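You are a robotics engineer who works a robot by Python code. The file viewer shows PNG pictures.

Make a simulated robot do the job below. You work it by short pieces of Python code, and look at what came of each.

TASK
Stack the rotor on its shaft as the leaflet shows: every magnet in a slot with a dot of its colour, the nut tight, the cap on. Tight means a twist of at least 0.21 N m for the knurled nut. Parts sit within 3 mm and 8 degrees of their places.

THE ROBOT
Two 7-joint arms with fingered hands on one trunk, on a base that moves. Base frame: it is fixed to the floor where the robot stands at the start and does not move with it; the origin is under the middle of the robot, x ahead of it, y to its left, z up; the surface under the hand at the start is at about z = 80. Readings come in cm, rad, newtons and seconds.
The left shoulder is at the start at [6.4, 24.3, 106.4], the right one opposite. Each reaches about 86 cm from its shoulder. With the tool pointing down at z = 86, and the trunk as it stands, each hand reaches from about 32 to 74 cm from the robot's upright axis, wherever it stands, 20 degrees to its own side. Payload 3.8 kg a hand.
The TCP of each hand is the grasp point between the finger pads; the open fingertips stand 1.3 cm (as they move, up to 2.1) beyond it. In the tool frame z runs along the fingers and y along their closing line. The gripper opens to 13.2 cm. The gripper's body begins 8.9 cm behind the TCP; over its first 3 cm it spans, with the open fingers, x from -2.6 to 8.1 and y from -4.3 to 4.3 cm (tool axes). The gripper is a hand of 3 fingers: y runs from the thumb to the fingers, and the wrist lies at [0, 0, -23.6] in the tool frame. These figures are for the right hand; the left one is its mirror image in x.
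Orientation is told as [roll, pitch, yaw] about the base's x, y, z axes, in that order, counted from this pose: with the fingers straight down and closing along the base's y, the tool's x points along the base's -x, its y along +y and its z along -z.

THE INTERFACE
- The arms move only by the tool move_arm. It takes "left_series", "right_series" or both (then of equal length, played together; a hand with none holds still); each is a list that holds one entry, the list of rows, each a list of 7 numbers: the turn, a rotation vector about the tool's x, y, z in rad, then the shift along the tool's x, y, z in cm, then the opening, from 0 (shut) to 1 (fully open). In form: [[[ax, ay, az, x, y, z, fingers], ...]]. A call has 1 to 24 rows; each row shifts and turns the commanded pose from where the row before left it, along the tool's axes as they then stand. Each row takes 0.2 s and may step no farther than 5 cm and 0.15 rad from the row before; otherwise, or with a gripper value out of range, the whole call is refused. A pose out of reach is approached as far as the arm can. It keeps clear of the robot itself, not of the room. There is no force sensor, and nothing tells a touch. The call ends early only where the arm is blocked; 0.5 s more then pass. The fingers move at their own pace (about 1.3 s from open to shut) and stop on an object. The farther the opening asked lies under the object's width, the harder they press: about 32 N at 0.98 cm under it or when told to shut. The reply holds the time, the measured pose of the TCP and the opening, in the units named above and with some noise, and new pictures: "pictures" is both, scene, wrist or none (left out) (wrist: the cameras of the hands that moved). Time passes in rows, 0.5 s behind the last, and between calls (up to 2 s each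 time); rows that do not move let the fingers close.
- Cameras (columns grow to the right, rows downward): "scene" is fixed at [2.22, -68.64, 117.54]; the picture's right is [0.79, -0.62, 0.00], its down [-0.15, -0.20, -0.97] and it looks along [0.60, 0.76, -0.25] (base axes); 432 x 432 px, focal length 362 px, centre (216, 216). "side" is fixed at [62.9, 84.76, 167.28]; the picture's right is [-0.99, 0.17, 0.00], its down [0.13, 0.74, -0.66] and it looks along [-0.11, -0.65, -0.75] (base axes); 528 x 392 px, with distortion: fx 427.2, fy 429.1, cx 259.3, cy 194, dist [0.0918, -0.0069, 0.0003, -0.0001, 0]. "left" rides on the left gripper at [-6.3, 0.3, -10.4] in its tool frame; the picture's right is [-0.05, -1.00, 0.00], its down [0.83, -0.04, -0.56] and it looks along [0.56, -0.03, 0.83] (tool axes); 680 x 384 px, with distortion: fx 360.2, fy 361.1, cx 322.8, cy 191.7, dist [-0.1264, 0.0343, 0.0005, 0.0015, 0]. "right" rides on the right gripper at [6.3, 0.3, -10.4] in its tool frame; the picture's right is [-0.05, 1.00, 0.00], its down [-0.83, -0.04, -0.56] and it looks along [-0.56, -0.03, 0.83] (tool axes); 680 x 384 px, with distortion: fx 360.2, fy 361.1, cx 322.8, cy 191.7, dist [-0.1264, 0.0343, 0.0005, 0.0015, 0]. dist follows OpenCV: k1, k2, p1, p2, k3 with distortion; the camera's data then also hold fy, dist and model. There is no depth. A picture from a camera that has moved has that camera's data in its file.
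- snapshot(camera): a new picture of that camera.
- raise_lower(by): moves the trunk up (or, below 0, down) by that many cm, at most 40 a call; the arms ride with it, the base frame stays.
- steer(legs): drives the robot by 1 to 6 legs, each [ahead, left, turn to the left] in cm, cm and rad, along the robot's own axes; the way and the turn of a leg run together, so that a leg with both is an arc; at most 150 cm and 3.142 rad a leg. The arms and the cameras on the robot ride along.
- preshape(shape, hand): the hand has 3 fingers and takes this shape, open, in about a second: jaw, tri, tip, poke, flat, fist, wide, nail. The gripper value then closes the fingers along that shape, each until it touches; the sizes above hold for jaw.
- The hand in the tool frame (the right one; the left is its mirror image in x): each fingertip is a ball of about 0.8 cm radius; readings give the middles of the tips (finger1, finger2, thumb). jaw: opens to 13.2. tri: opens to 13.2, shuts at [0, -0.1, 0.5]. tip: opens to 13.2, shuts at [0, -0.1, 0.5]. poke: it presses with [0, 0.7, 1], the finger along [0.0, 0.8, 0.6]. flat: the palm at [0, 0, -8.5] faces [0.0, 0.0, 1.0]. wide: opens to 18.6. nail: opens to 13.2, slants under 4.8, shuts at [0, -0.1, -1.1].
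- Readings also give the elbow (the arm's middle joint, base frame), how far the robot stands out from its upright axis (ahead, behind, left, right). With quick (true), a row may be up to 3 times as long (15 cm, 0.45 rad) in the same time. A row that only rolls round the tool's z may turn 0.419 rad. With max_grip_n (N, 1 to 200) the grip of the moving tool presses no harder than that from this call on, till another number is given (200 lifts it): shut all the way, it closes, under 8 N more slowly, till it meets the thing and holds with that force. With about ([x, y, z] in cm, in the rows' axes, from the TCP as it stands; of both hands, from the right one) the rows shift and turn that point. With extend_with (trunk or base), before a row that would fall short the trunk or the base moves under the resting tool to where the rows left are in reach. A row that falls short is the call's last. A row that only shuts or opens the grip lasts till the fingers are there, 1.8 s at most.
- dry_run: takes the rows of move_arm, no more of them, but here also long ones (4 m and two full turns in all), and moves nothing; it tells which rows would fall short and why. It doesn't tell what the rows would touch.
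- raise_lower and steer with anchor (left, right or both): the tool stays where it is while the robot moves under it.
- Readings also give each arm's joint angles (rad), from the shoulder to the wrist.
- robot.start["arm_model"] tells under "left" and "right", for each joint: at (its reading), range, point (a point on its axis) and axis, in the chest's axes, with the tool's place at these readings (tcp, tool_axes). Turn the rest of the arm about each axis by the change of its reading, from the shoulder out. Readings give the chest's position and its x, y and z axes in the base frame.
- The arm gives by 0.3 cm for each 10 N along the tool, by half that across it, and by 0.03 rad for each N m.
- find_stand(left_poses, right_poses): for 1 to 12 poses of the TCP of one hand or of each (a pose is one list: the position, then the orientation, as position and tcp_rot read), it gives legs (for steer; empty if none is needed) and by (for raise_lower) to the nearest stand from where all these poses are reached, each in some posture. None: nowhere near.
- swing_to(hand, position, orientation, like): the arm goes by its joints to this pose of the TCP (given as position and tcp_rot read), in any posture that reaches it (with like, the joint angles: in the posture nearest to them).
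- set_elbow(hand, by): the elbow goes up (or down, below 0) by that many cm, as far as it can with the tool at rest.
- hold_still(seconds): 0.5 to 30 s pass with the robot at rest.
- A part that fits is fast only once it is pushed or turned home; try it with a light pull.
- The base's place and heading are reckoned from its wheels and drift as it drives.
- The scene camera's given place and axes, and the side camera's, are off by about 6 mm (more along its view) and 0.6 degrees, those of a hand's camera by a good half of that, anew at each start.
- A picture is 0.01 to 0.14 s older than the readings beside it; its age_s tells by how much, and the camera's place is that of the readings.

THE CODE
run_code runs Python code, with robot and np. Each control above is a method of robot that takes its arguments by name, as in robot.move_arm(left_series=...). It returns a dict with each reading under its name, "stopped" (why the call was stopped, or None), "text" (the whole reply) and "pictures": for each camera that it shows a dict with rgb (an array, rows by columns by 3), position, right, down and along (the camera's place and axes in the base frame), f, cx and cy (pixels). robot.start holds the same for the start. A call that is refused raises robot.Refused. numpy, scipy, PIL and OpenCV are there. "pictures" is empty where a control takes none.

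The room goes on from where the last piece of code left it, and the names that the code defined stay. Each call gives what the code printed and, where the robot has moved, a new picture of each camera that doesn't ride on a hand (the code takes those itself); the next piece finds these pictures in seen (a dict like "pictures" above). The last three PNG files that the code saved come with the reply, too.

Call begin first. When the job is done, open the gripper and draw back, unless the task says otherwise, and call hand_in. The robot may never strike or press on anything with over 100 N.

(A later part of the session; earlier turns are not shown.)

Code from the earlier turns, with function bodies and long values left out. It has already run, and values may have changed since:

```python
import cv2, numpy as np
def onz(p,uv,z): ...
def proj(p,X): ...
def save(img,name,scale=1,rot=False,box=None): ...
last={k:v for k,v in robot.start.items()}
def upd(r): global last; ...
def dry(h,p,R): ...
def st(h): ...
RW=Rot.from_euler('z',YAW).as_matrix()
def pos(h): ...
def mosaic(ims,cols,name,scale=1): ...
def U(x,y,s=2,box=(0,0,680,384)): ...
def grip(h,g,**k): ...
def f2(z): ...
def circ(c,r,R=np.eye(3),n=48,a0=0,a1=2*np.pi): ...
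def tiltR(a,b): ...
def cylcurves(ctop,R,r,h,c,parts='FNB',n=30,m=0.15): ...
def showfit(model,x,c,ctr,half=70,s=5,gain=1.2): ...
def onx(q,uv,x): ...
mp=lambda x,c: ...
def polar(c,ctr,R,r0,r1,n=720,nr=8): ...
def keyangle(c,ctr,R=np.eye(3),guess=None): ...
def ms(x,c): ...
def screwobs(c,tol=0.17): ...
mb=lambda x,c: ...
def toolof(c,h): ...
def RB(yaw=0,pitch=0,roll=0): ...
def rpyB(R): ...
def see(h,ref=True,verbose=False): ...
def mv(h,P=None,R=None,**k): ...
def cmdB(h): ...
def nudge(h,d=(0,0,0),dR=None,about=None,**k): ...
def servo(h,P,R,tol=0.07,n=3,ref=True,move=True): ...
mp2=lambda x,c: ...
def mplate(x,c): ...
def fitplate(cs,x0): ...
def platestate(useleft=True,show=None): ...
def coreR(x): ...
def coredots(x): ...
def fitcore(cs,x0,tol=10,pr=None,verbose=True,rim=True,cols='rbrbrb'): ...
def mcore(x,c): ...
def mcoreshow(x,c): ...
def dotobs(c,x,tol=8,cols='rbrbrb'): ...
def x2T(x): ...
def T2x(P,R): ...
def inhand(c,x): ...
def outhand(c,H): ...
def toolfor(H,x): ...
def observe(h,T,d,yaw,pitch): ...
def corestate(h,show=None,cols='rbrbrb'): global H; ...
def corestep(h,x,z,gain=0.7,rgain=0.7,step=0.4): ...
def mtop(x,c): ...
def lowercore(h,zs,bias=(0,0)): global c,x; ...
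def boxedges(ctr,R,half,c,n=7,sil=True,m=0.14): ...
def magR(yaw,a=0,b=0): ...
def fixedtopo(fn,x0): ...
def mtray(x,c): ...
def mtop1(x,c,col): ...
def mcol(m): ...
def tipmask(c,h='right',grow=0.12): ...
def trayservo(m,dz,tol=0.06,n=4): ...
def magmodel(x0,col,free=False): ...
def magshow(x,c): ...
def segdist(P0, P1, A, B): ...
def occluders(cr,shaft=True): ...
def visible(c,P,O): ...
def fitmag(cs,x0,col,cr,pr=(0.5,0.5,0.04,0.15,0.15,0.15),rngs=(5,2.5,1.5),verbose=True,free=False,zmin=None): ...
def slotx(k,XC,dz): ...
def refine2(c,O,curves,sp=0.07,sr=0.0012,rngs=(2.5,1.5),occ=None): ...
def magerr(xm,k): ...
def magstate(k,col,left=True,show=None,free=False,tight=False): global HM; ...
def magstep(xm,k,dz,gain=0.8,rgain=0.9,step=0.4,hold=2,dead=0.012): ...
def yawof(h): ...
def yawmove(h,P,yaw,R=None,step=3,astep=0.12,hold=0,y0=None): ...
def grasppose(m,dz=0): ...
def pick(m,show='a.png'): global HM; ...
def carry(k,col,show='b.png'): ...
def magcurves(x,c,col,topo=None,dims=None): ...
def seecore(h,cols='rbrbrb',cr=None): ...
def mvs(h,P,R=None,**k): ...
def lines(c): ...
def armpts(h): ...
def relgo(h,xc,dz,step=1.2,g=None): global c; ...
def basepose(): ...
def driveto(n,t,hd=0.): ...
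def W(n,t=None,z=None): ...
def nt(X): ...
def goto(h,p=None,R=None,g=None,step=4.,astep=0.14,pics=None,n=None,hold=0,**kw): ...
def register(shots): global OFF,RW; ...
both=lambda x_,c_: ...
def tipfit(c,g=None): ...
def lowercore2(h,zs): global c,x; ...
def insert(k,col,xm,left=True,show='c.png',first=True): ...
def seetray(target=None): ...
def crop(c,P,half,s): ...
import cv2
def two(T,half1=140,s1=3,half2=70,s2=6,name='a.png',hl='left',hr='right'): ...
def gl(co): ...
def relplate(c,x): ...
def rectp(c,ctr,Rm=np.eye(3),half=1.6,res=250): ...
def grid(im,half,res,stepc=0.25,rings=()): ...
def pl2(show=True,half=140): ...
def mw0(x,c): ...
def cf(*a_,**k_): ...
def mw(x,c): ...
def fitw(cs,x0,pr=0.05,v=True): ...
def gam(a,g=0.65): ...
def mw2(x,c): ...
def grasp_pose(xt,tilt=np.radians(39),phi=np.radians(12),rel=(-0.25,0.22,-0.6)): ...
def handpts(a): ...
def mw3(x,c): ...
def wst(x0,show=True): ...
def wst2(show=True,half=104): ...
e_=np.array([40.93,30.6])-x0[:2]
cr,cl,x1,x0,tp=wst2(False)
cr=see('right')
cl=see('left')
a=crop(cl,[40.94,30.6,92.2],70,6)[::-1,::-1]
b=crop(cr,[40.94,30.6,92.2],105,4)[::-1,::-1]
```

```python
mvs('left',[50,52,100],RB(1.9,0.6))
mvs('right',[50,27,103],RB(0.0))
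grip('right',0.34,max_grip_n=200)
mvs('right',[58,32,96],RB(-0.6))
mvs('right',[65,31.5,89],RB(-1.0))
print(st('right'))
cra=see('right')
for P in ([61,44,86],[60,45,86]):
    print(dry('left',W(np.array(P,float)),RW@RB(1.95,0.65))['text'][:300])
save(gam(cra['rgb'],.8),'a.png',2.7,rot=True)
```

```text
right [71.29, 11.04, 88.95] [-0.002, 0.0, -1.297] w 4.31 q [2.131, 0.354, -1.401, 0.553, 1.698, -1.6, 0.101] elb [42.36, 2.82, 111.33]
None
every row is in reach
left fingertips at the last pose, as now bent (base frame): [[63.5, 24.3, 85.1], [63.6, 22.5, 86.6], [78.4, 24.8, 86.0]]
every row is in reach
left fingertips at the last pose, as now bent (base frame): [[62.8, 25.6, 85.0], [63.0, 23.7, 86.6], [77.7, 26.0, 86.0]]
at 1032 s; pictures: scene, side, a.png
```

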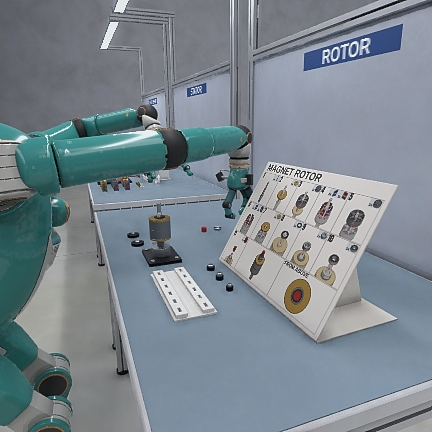

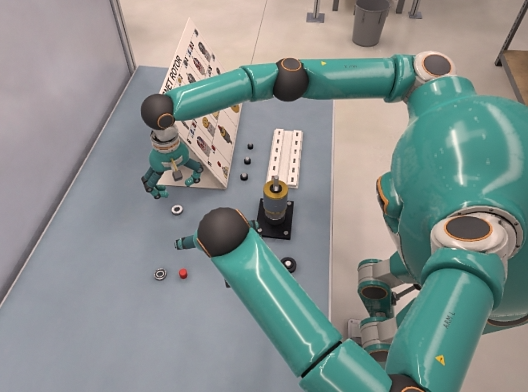

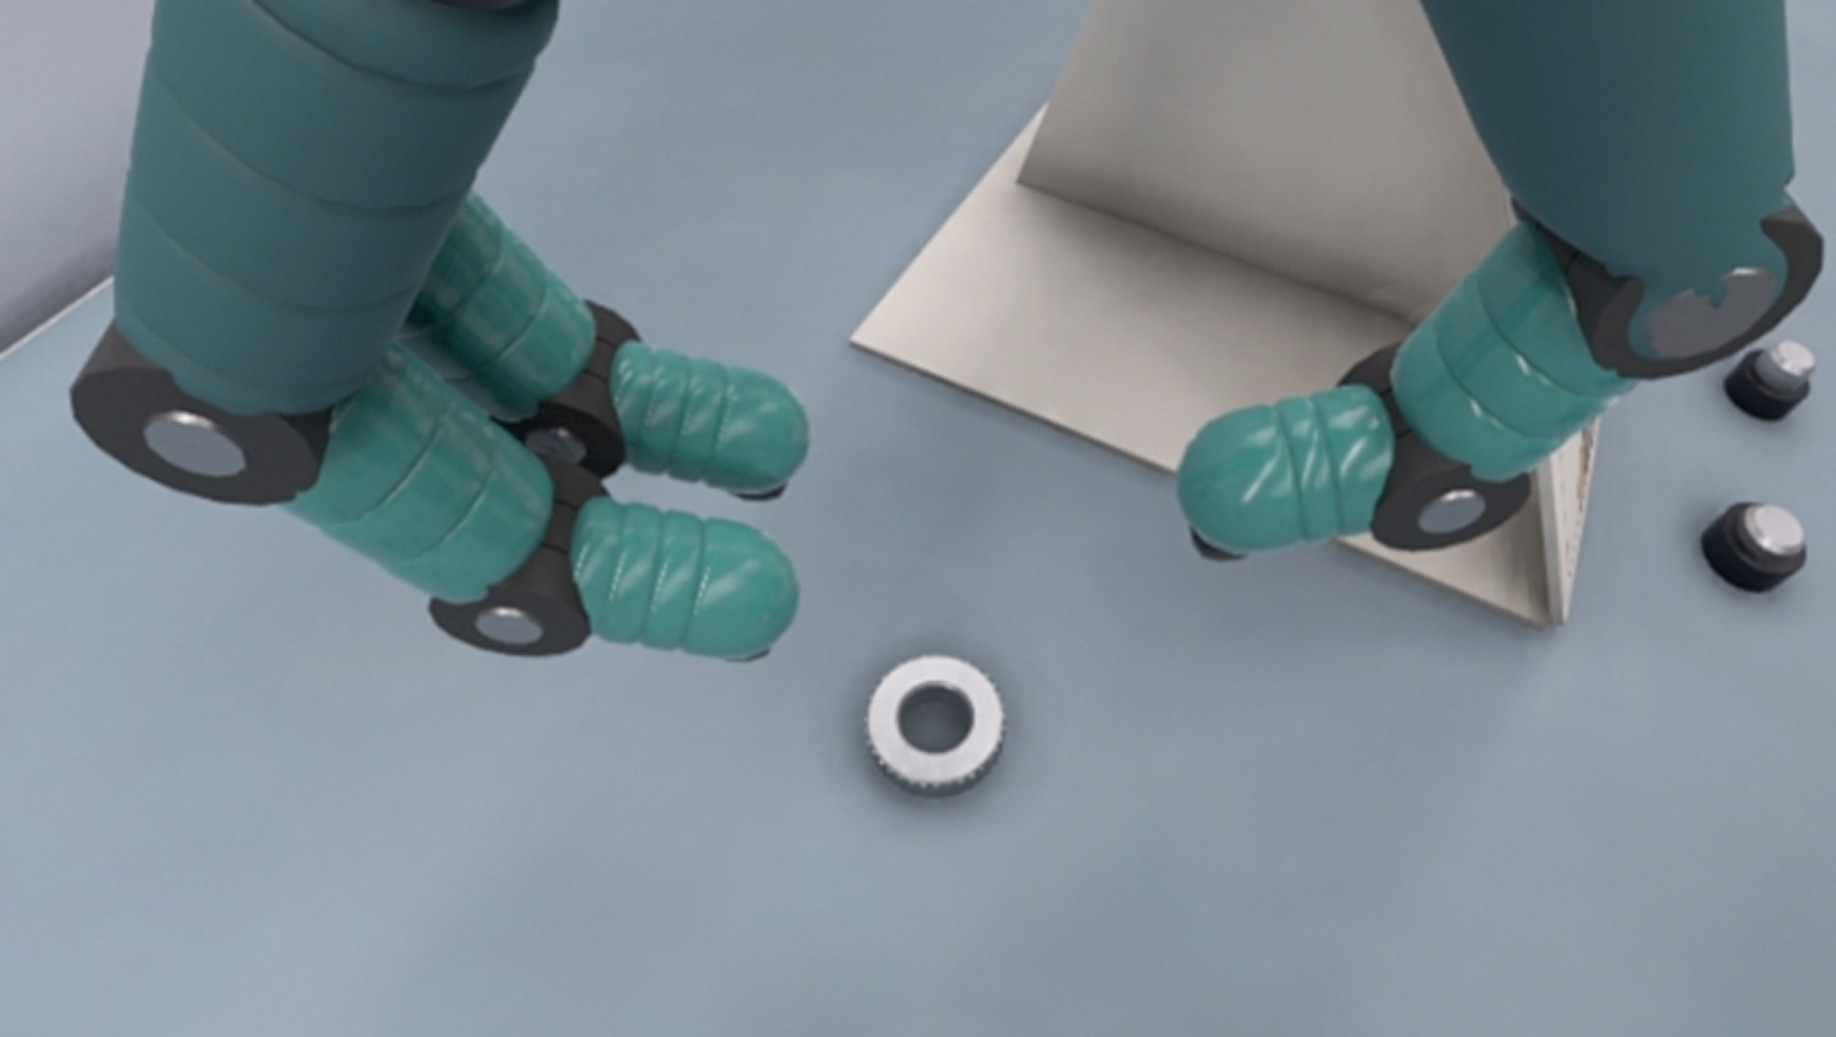

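```python
p_=onz(cra,U(936,720,2.7),81.1); print(p_)
mvs('left',[59,47,92],RB(1.95,0.65))
mvs('left',[61,44,86],RB(1.95,0.65))
mvs('right',[p_[0],p_[1],84.5],RB(-1.0))
crb=see('right'); cl=see('left')
def mn0(x,c): return cylcurves(x[:3],np.eye(3),x[3],x[4],c,'FBS',n=40)
xn=cf(mn0,np.array([p_[0],p_[1],81.1,1.35,1.0]),[cra,crb,cl],rngs=(6,3,2)); print(xn)
a=showfit(mn0,xn,cl,xn[:3],half=42,s=10); b=showfit(mn0,xn,crb,xn[:3],half=70,s=6)
mosaic([gam(a,.8),gam(b,.8)],2,'a.png')
```

```text
[66.472 31.068 81.1  ]
fit [66.557 30.979 81.167  1.354  1.081] n 204 mad 0.32
[66.557 30.979 81.167  1.354  1.081]
at 1035 s; pictures: scene, side, a.png
```

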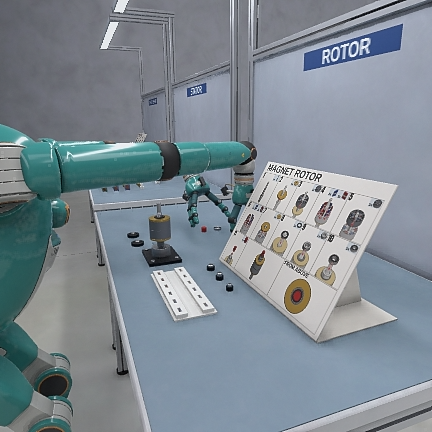

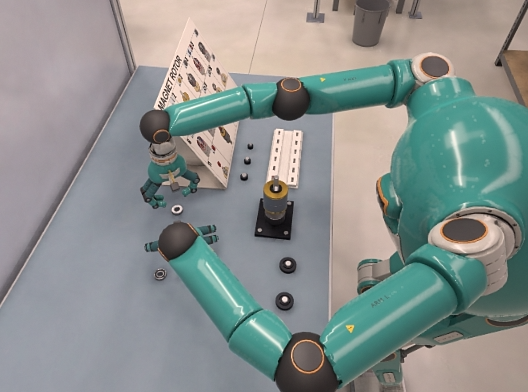

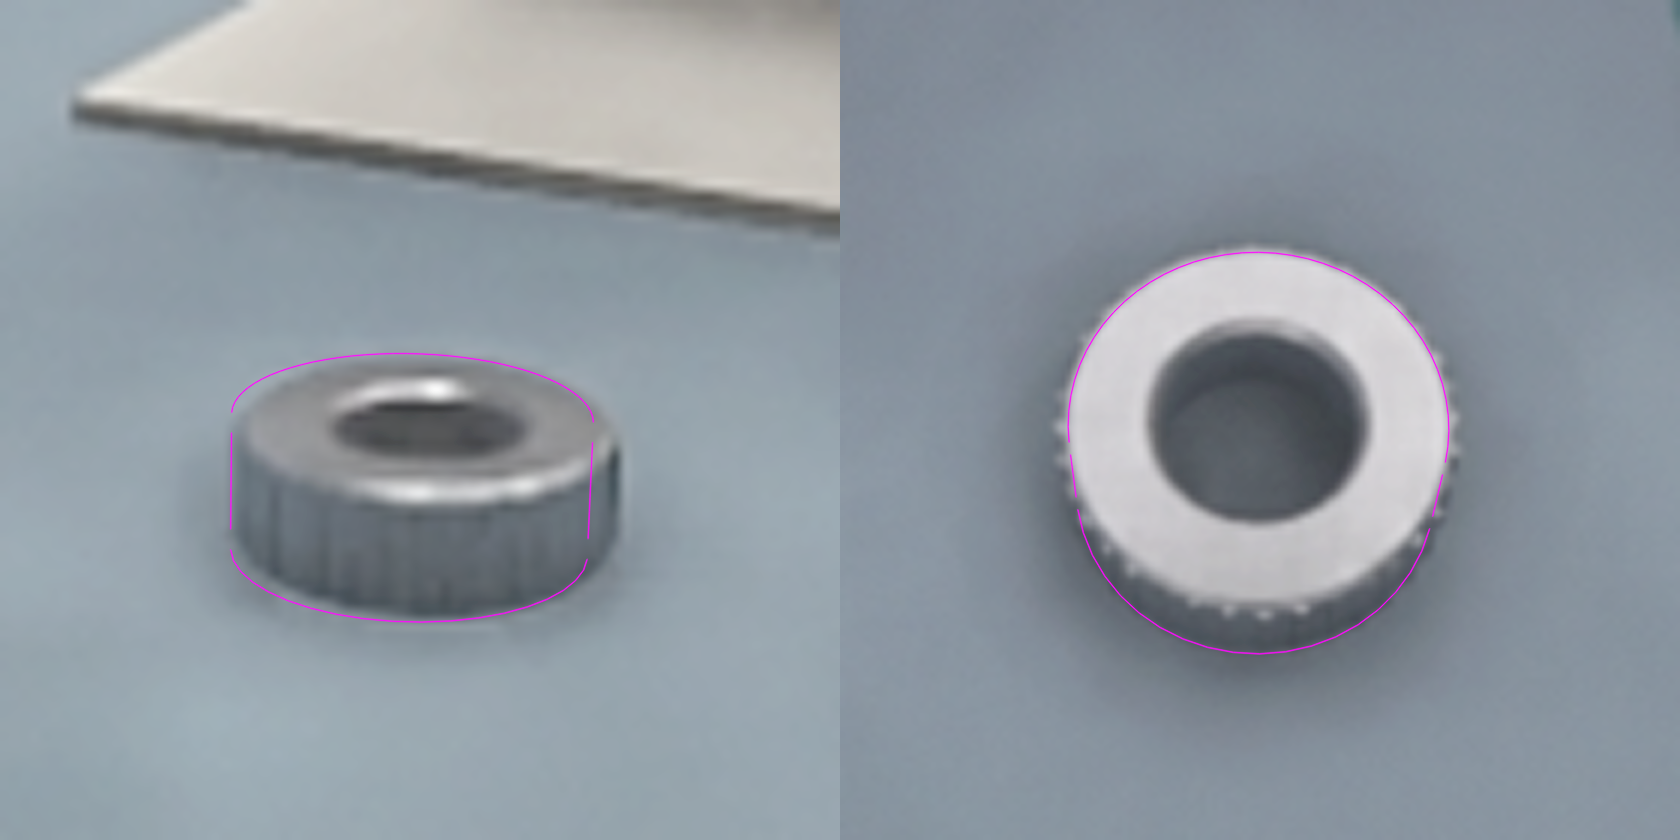

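```python
def mn1(x,c): return [circ(x[:3],x[3],np.eye(3),n=50),circ(x[:3],x[4],np.eye(3),n=30)]
xq=cf(mn1,np.array([66.557,30.979,81.167,1.354,0.79]),[cra,crb],rngs=(3,2,2),prior=lambda x:np.array([(x[2]-81.15)*30])); print(xq)
RN1,RN2=xq[3],xq[4]
def mn(x,c):
    Rt=tiltR(x[3],x[4]); return [circ(x[:3],RN1,Rt,n=50),circ(x[:3],RN2,Rt,n=30)]
def fitn(c,x0,w=10):
    x0=np.array(x0,float); return cf(mn,x0,[c],rngs=(5,3,2),verbose=False,prior=lambda x:(x[3:5]-x0[3:5])*w)
x1=fitn(crb,np.r_[xq[:3],0,0],100); print(x1,relplate(crb,x1))
grip('right',0.29)
rel=relplate(crb,x1)[0]
nudge('right',crb['R']@((rel-np.array([0,0.1,0.0]))*np.array([0.8,0.8,1])),step=0.5)
cr=see('right'); x1=fitn(cr,x1,100); rel=relplate(cr,x1)[0]; print(x1,rel)
nudge('right',cr['R']@((rel-np.array([0,0.1,-1.05]))*np.array([0.6,0.6,1])),step=0.25)
cr=see('right'); cl=see('left'); x1=fitn(cr,x1,100); rel=relplate(cr,x1)[0]; print(x1,rel,cr['P'],st('right'))
a=crop(cl,x1[:3],60,7)[::-1,::-1]; b=showfit(mn,x1,cr,x1[:3],half=105,s=4)
mosaic([gam(a,.8),gam(b,.8)],2,'a.png')
```

```text
fit [66.56  30.977 81.153  1.361  0.793] n 156 mad 0.28
[66.56  30.977 81.153  1.361  0.793]
[66.563 30.974 81.159 -0.     0.   ] (array([ 0.299, -0.06 ,  3.444]), array([-0.002,  0.001, -1.   ]))
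[66.46  31.119 81.016 -0.002 -0.001] [ 0.07   0.097 -0.001]
right [72.06, 10.51, 79.96] [0.001, -0.003, -1.297] w 3.78 q [2.018, 0.229, -1.415, 0.34, 1.653, -1.48, -0.019] elb [42.92, 5.91, 106.1]
[66.43  31.185 80.956 -0.003 -0.002] [-0.026  0.089 -0.969] [66.342 31.158 79.987] None
at 1039 s; pictures: scene, side, a.png
```

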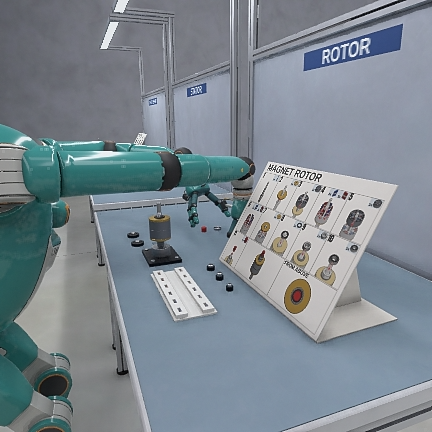

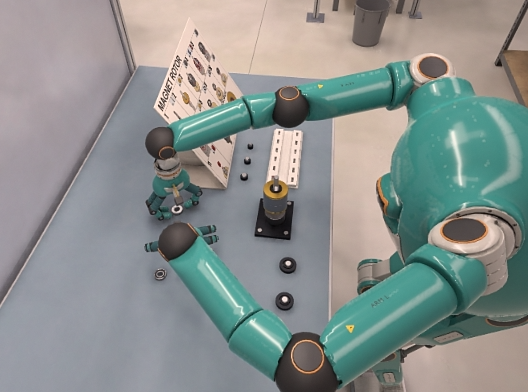

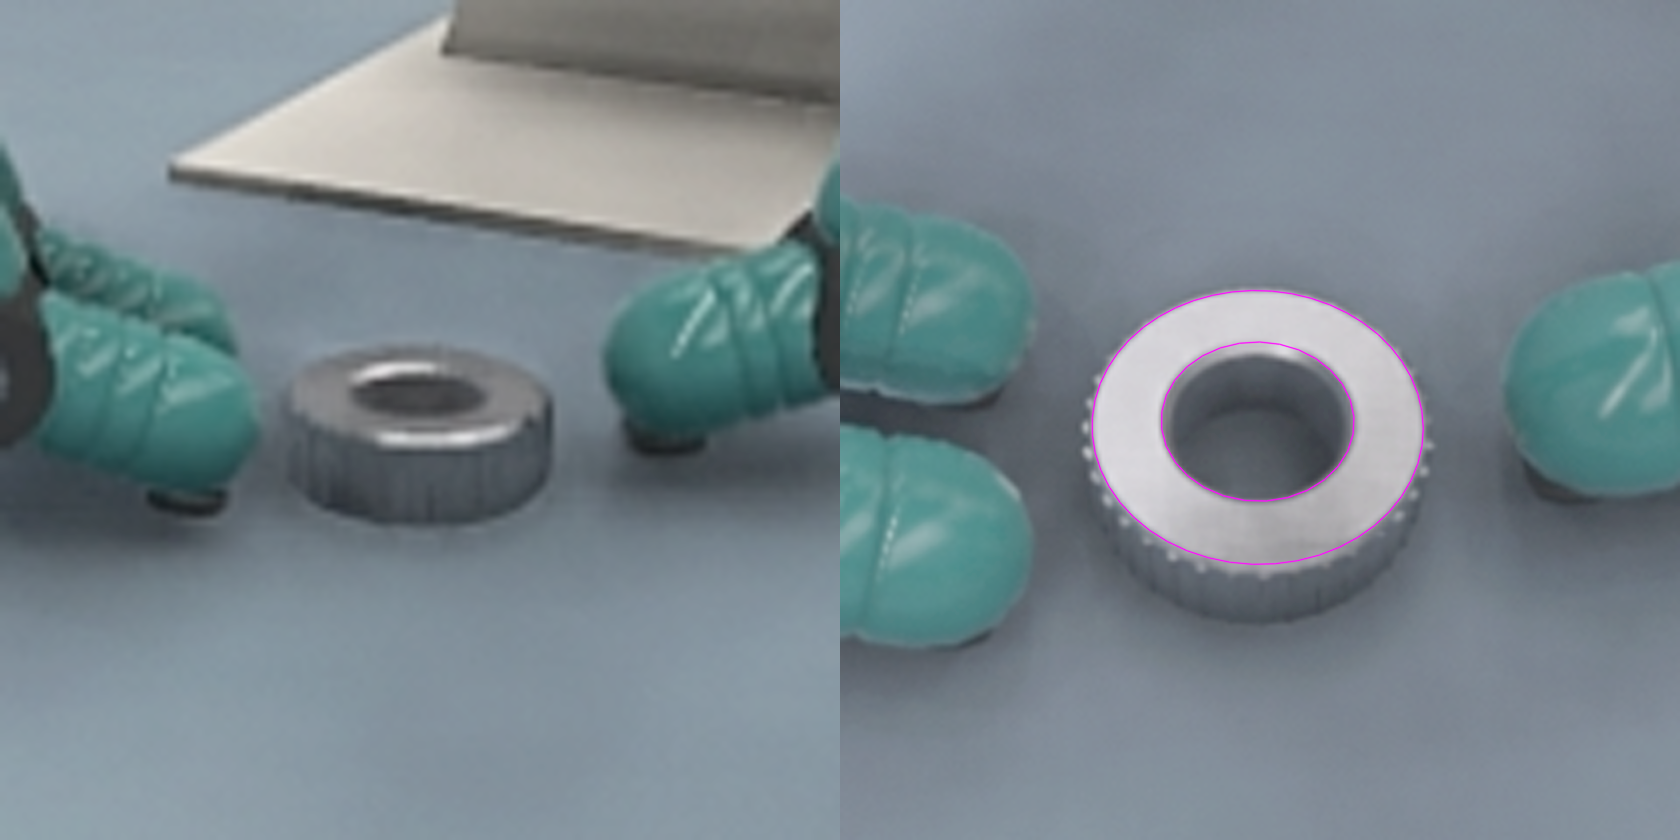

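```python
nudge('right',[0,0,-0.24],step=0.12)
cr=see('right'); x1=fitn(cr,x1,100); print(relplate(cr,x1),cr['P'])
grip('right',0.0,max_grip_n=6)
upd(robot.hold_still(seconds=0.6))
cr=see('right'); x1=fitn(cr,x1,10); print(relplate(cr,x1),cr['tips'].tolist())
nudge('right',[0,0,0.8],step=0.25)
x1[2]+=0.8
for i_ in range(2):
    upd(robot.hold_still(seconds=1.5))
    cr=see('right'); x1=fitn(cr,x1,10); print(relplate(cr,x1),last['right_width'])
cl=see('left')
a=crop(cl,x1[:3],60,7)[::-1,::-1]; b=showfit(mn,x1,cr,x1[:3],half=105,s=4)
mosaic([gam(a,.8),gam(b,.8)],2,'a.png')
```

```text
(array([-0.008,  0.1  , -1.234]), array([ 0.004,  0.001, -1.   ])) [66.352 31.08  79.755]
(array([ 0.012, -0.012, -1.261]), array([-0.004,  0.006, -1.   ])) [[1.23, 1.69, -1.1], [-1.16, 1.68, -1.13], [-0.01, -2.06, -1.18]]
(array([ 0.013, -0.016, -1.264]), array([-0.015,  0.003, -1.   ])) 2.02
(array([ 0.017, -0.016, -1.268]), array([-0.016,  0.003, -1.   ])) 2.02
at 1046 s; pictures: scene, side, a.png
```

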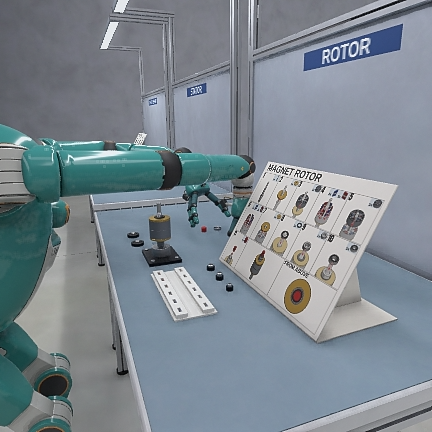

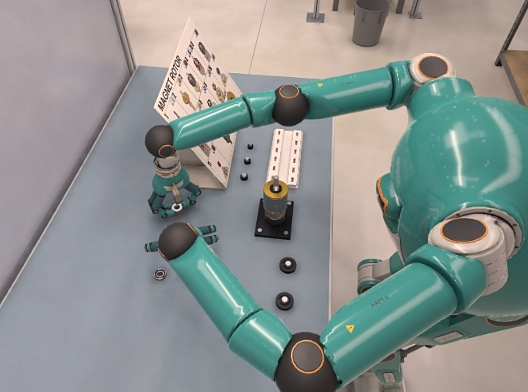

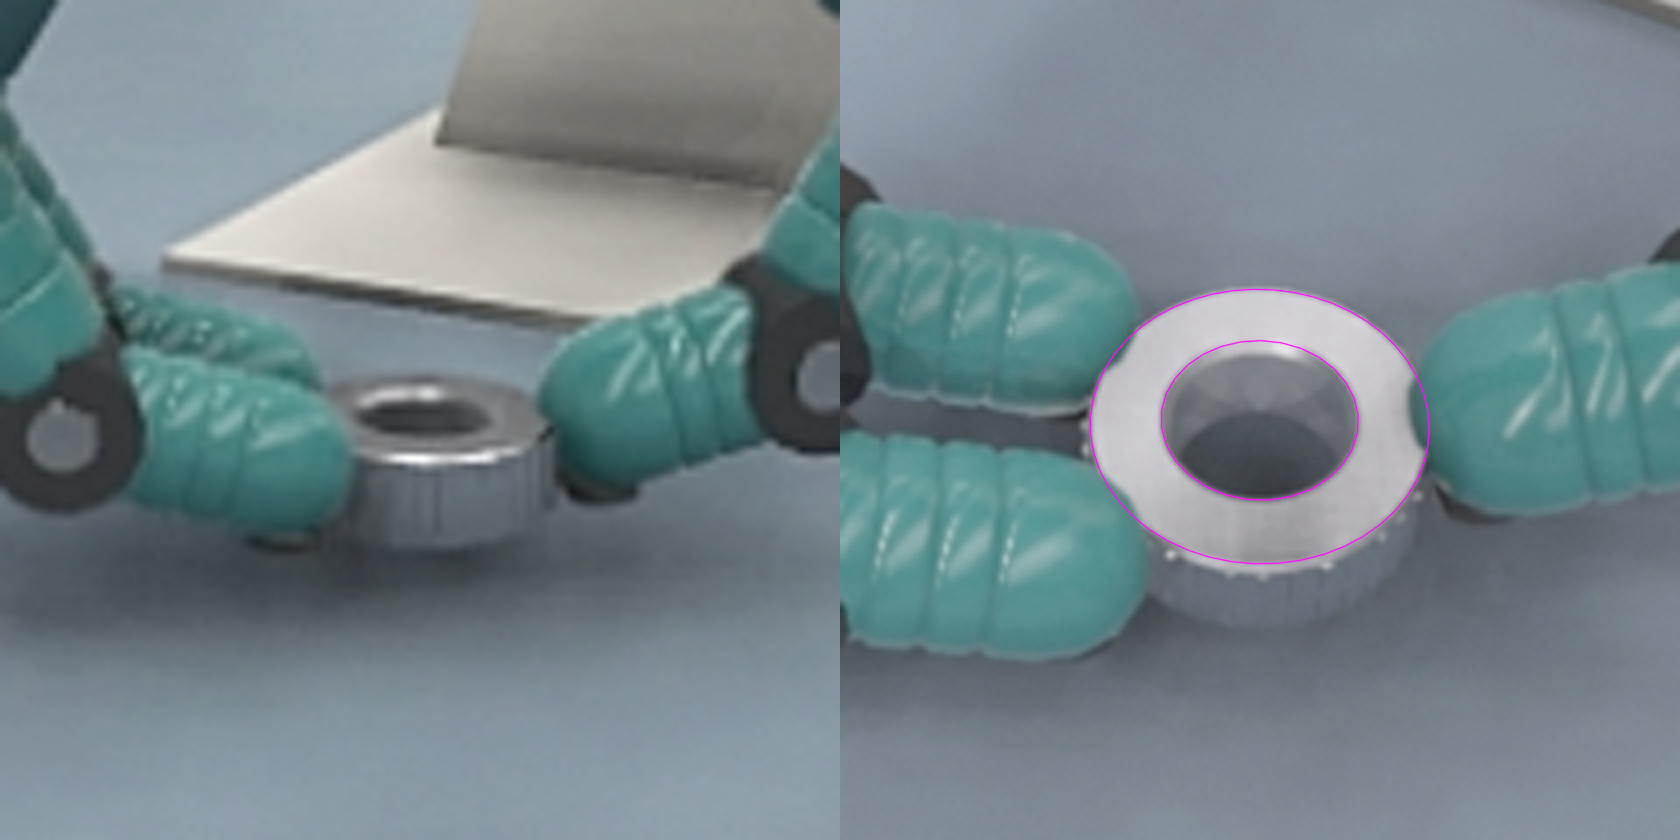

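```python
NREL=np.array([0.015,-0.015,-1.265])
mv('right',[65,31.5,86],RB(-1.0),step=0.8)
mvs('left',[55,50,95],RB(1.9,0.65))
mvs('left',[42,45,95.5],RB(1.65,0.72))
mv('right',[56,30,98],RB(-0.6),step=1.2)
yawmove('right',[47,29,99],2.3,step=1.2,astep=0.12)
Rn=RB(2.3,0.015*0)
mv('right',np.array([40.93,30.61,97.7])-Rn@NREL,Rn,step=0.8)
def nst(show=True):
    cr=see('right'); cl=see('left')
    x0=np.r_[cr['P']+cr['R']@NREL,0,0]
    x1=fitn(cr,x0,5)
    tp=tipfit(cr)
    print('own',relplate(cr,x1),'x',np.round(x1,2),'nom',np.round(x0[:3],2),'tip',tp,'tipL',tipfit(cl),'w',last['right_width'],'yaw',rpyB(cr['R']))
    if show:
        a=showfit(mn,x1,cl,x1[:3]-[0,0,.5],half=70,s=6); b=showfit(mn,x1,cr,x1[:3],half=105,s=4)
        mosaic([gam(a,.8),gam(b,.8)],2,'a.png')
    return cr,cl,x1,x0,tp
cr,cl,x1,x0,tp=nst(); print(st('right'), last["right joints allow a turn about the tool's z of"])
```

```text
own (array([-0.003, -0.016, -1.142]), array([-0.027, -0.012, -1.   ])) x [41.04 30.58 97.56 -0.03 -0.02] nom [41.05 30.57 97.69] tip [40.944 30.619] tipL [40.923 29.694] w 1.88 yaw [ 2.295  0.009 -0.002]
right [47.72, 17.35, 96.36] [0.0, 0.009, 2.003] w 1.88 q [2.096, 0.792, -1.121, 1.902, 1.799, -1.74, -2.244] elb [37.74, -10.47, 114.43]
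None [5.76, -0.698]
at 1061 s; pictures: scene, side, a.png
```

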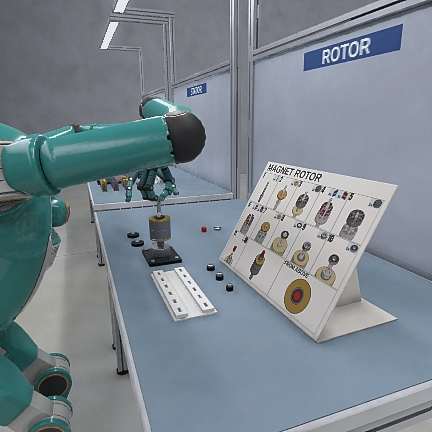

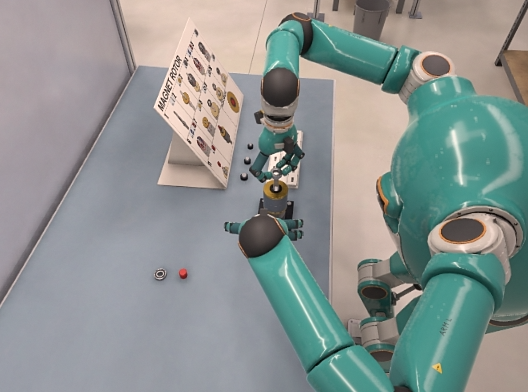

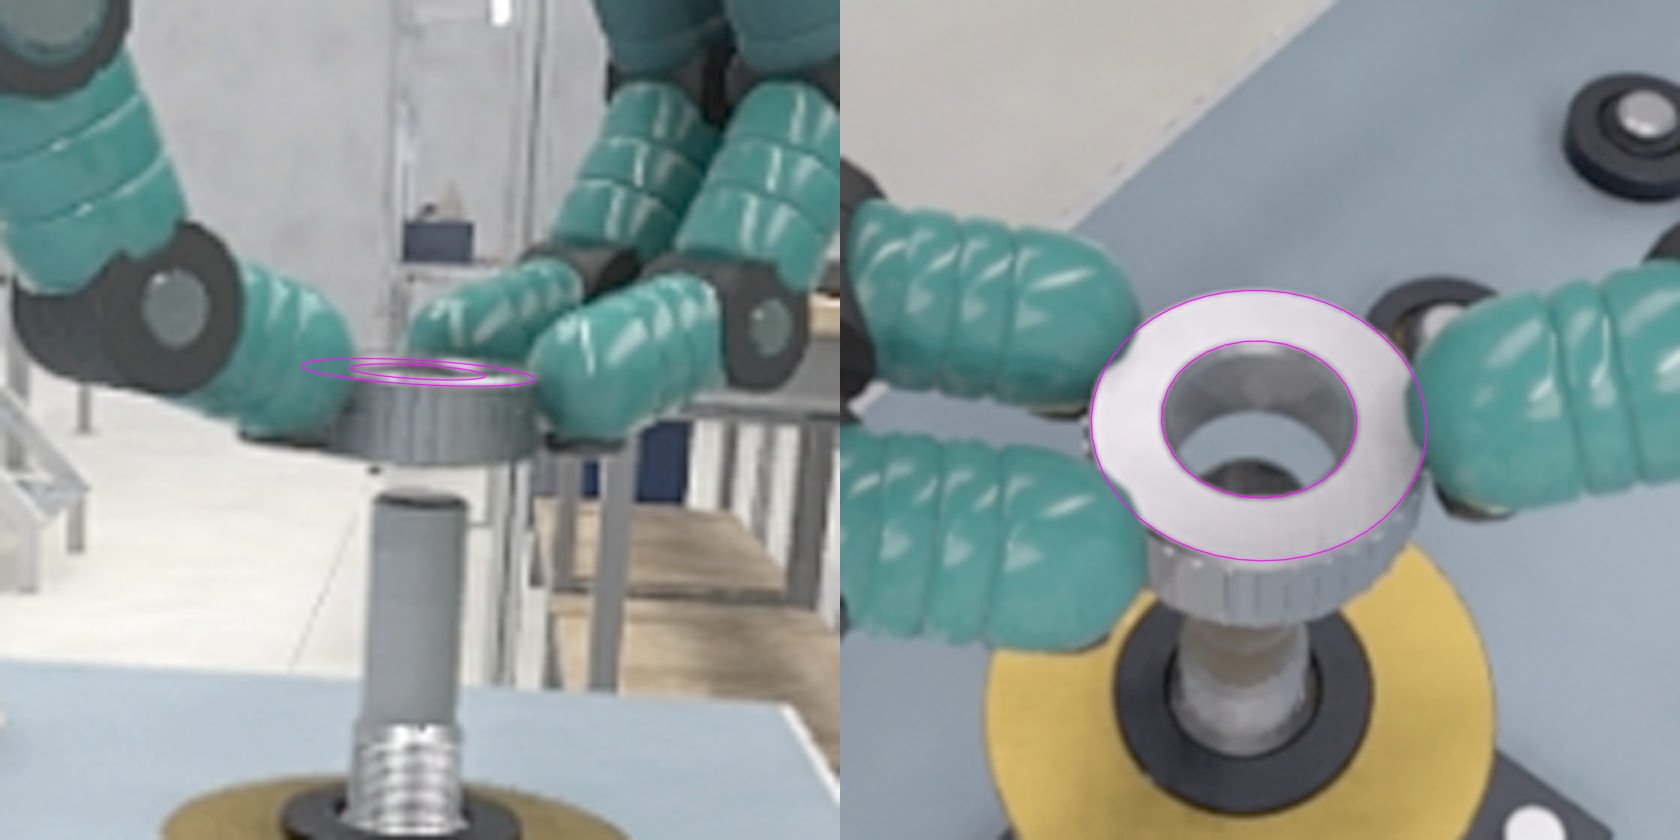

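```python
NREL=np.array([0.0,-0.015,-1.15])
nudge('right',[-0.07,0.03,-0.4],step=0.2)
nudge('right',[0,0,-1.2],step=0.25)
cr,cl,x1,x0,tp=nst()
```

```text
own (array([ 0.009, -0.001, -1.186]), array([-0.011,  0.004, -1.   ])) x [40.96 30.5  96.15 -0.01 -0.02] nom [40.97 30.52 96.12] tip [40.951 30.598] tipL [41.032 30.938] w 1.94 yaw [ 2.294  0.006 -0.002]
at 1063 s; pictures: scene, side, a.png
```

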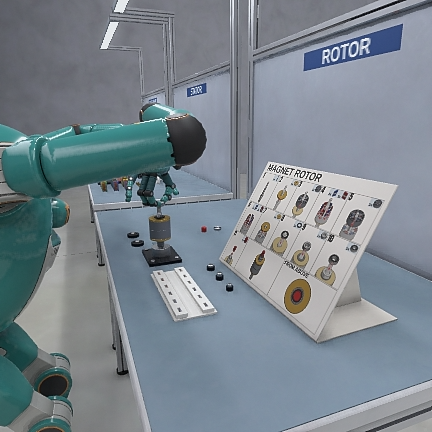

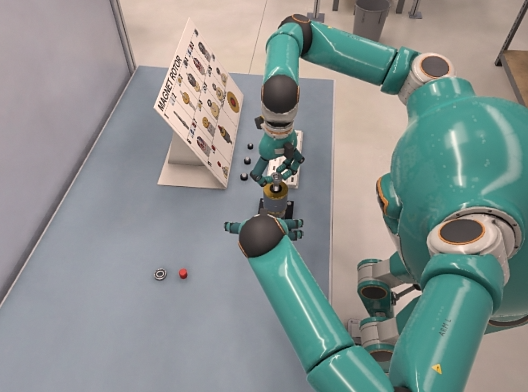

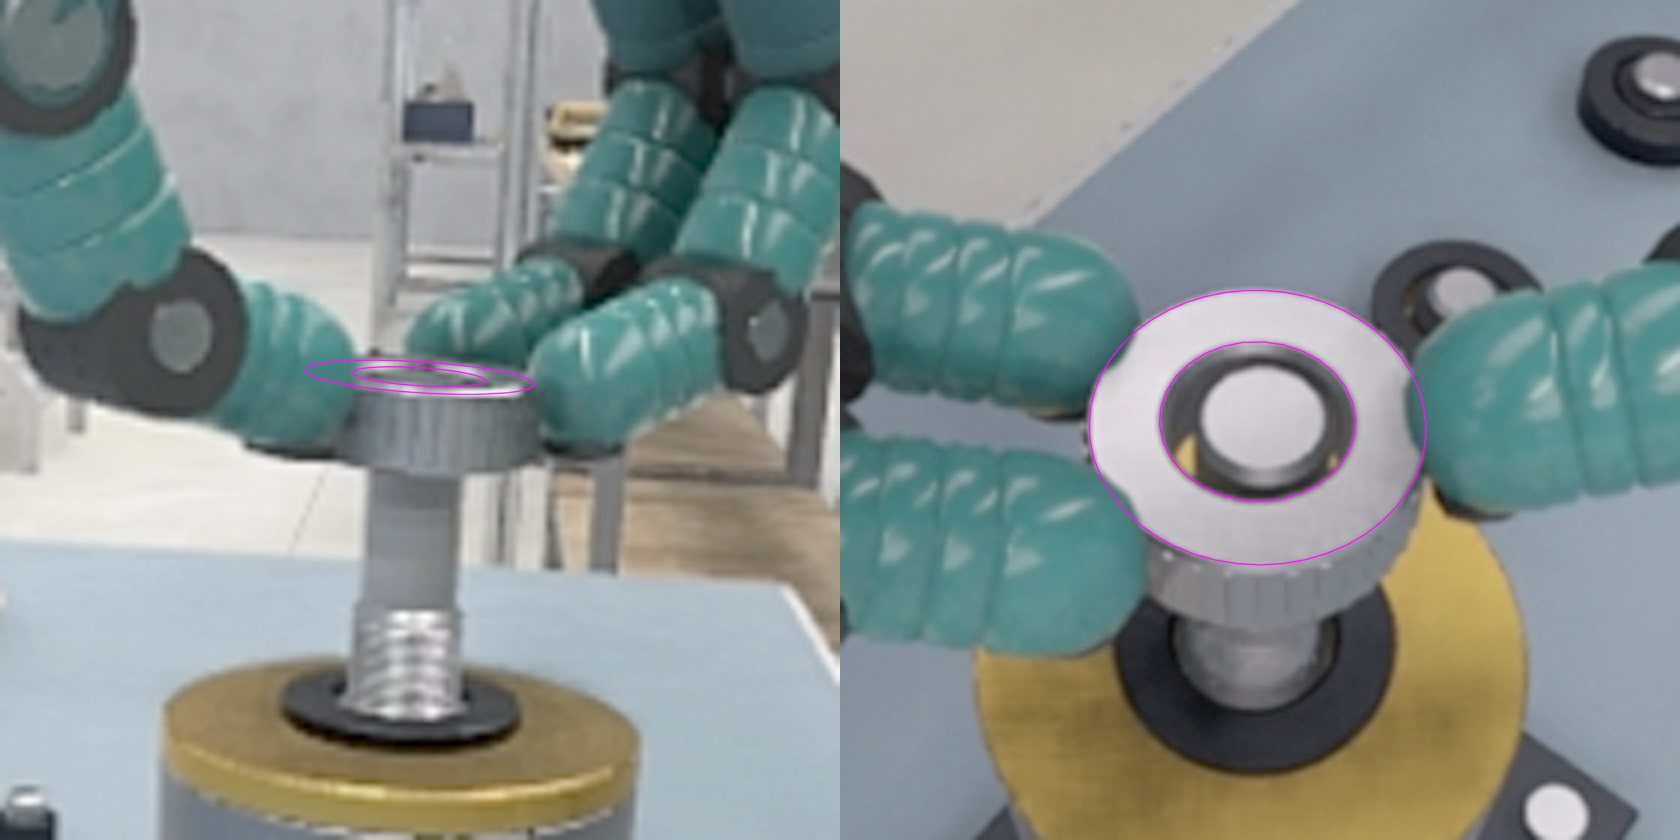

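```python
nudge('right',[0.0,0.06,-1.6],step=0.3)
cr,cl,x1,x0,tp=nst(False)
ims=[]
def side(cl,z0=91.3,z1=96.6,half=3.0,res=110):
    # rectified vertical plane through the shaft axis, facing the left camera
    S_=np.array([40.94,30.61,0]); d_=cl['position']-S_; d_[2]=0; d_/=np.linalg.norm(d_); e_=np.cross([0,0,1.],d_)
    A,Z=np.meshgrid(np.arange(-half,half,1/res),np.arange(z1,z0,-1/res))
    pts=S_+A.ravel()[:,None]*e_+Z.ravel()[:,None]*np.array([0,0,1.])
    uv=np.array(proj(cl,pts)).reshape(-1,2).astype(np.float32)
    im=gam(cv2.remap(cl['rgb'],uv[:,0].reshape(A.shape),uv[:,1].reshape(A.shape),cv2.INTER_CUBIC),.8).copy()
    for z in np.arange(np.ceil(z0*2)/2,z1,0.5):
        y_=int((z1-z)*res); cv2.line(im,(0,y_),(25,y_),(255,0,0),1); cv2.putText(im,'%.1f'%z,(27,y_+4),0,0.4,(255,0,0),1)
    return im
ims.append(side(cl))
for i_ in range(2):
    e_=np.array([40.94,30.6])-x1[:2]
    nudge('right',[0.4*e_[0],0.4*e_[1],-0.25],step=0.12)
    cr,cl,x1,x0,tp=nst(False); ims.append(side(cl))
mosaic(ims,3,'a.png',0.95)
```

```text
own (array([ 0.003, -0.005, -1.167]), array([-0.002,  0.004, -1.   ])) x [40.95 30.65 94.42 -0.   -0.01] nom [40.96 30.66 94.4 ] tip [40.96  30.606] tipL [41.032 30.863] w 1.95 yaw [ 2.294  0.006 -0.001]
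own (array([ 0.018, -0.002, -1.189]), array([-0.   , -0.006, -1.   ])) x [40.92 30.56 94.26 -0.01 -0.  ] nom [40.91 30.58 94.22] tip [40.957 30.606] tipL [41.026 30.859] w 1.95 yaw [ 2.294  0.006 -0.001]
own (array([ 0.03 , -0.002, -1.199]), array([-0.006, -0.01 , -1.   ])) x [40.94 30.64 94.01 -0.02 -0.  ] nom [40.93 30.67 93.96] tip [40.949 30.638] tipL [41.033 30.908] w 1.95 yaw [2.295 0.008 0.   ]
at 1067 s; pictures: scene, side, a.png
```

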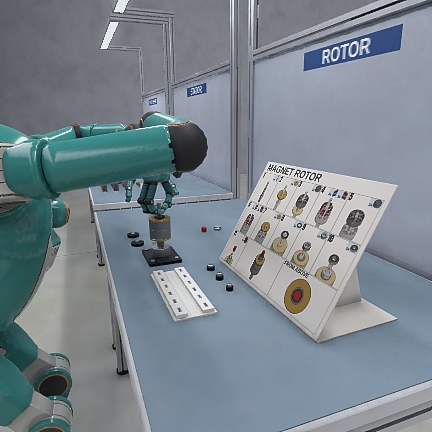

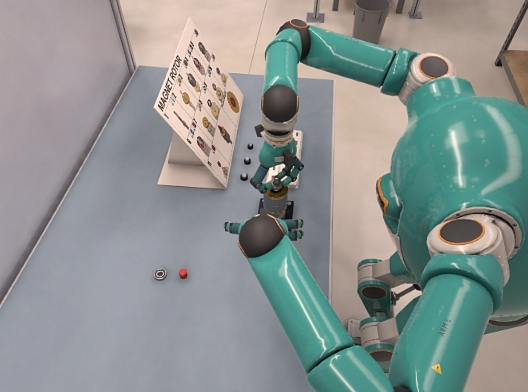

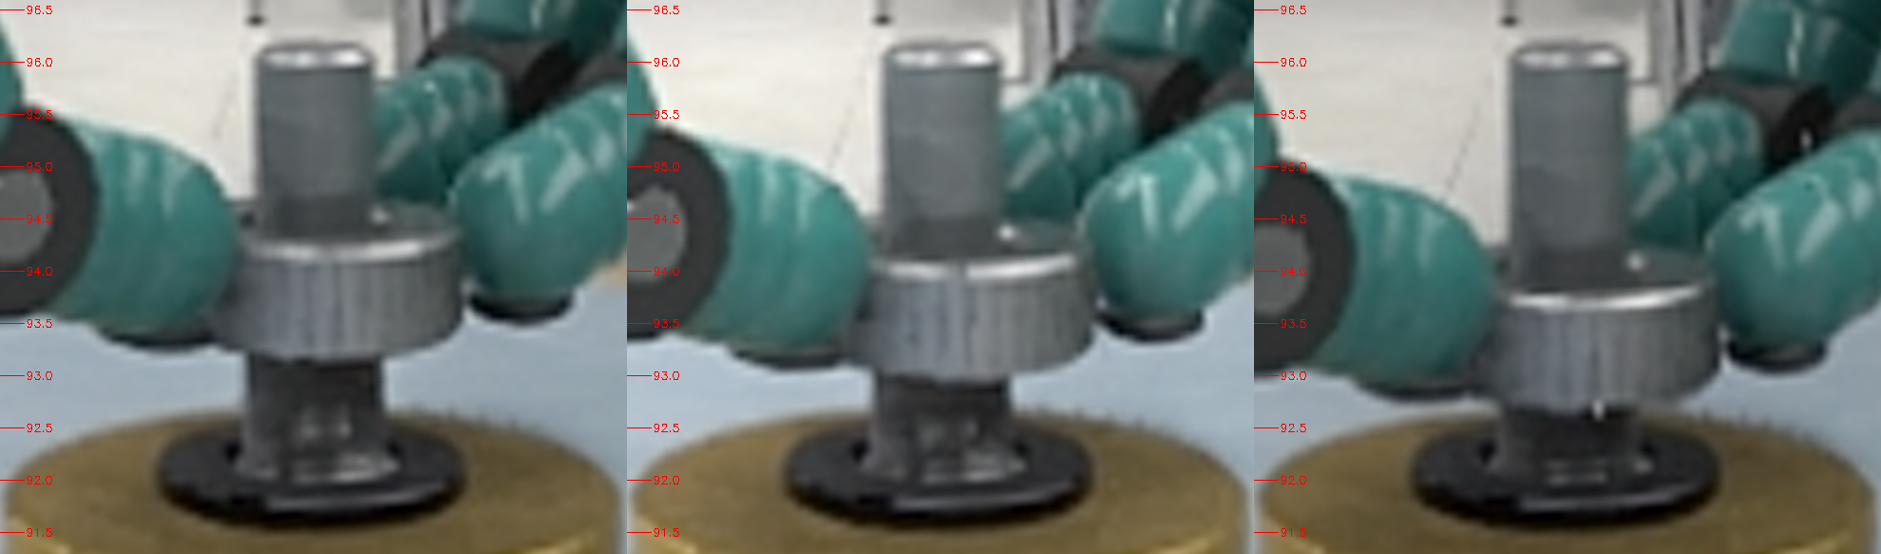

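```python
ims=[]
for i_ in range(6):
    e_=np.array([40.94,30.61])-x0[:2]
    nudge('right',[0.3*e_[0],0.3*e_[1],-0.15],step=0.1)
    cr,cl,x1,x0,tp=nst(False); ims.append(side(cl))
    if relplate(cr,x1)[0][2]<-1.29: break
while len(ims)%3: ims.append(np.zeros_like(ims[0]))
mosaic(ims,3,'a.png',0.95); print(cmdB('right')[0],pos('right'))
```

```text
own (array([-0.003, -0.005, -1.191]), array([ 0.126, -0.051, -0.991])) x [40.95 30.64 93.89  0.06  0.12] nom [40.95 30.64 93.85] tip [40.96  30.635] tipL [41.034 30.866] w 1.95 yaw [2.294 0.007 0.   ]
own (array([ 0.018, -0.01 , -1.171]), array([ 0.062, -0.053, -0.997])) x [40.93 30.54 93.64  0.01  0.07] nom [40.92 30.56 93.62] tip [40.921 30.598] tipL [41.007 30.927] w 1.95 yaw [ 2.294  0.007 -0.002]
own (array([-0.055, -0.028, -1.091]), array([ 0.15 , -0.083, -0.985])) x [40.92 30.63 93.46  0.05  0.16] nom [40.94 30.58 93.52] tip [40.932 30.603] tipL [41.    30.863] w 1.94 yaw [ 2.295  0.007 -0.001]
own (array([ 0.05 , -0.051, -1.25 ]), array([ 0.061, -0.032, -0.998])) x [41.   30.58 93.57  0.02  0.06] nom [40.94 30.59 93.47] tip [40.94  30.642] tipL [41.017 30.849] w 2.01 yaw [ 2.295  0.007 -0.   ]
own (array([ 0.027, -0.043, -1.351]), array([ 0.021,  0.009, -1.   ])) x [40.96 30.6  93.55  0.02  0.  ] nom [40.93 30.6  93.35] tip [40.923 30.638] tipL [41.012 30.861] w 2.05 yaw [ 2.295  0.008 -0.001]
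[40.845 30.701 91.985] [40.845 30.701 91.985]
at 1070 s; pictures: scene, side, a.png
```

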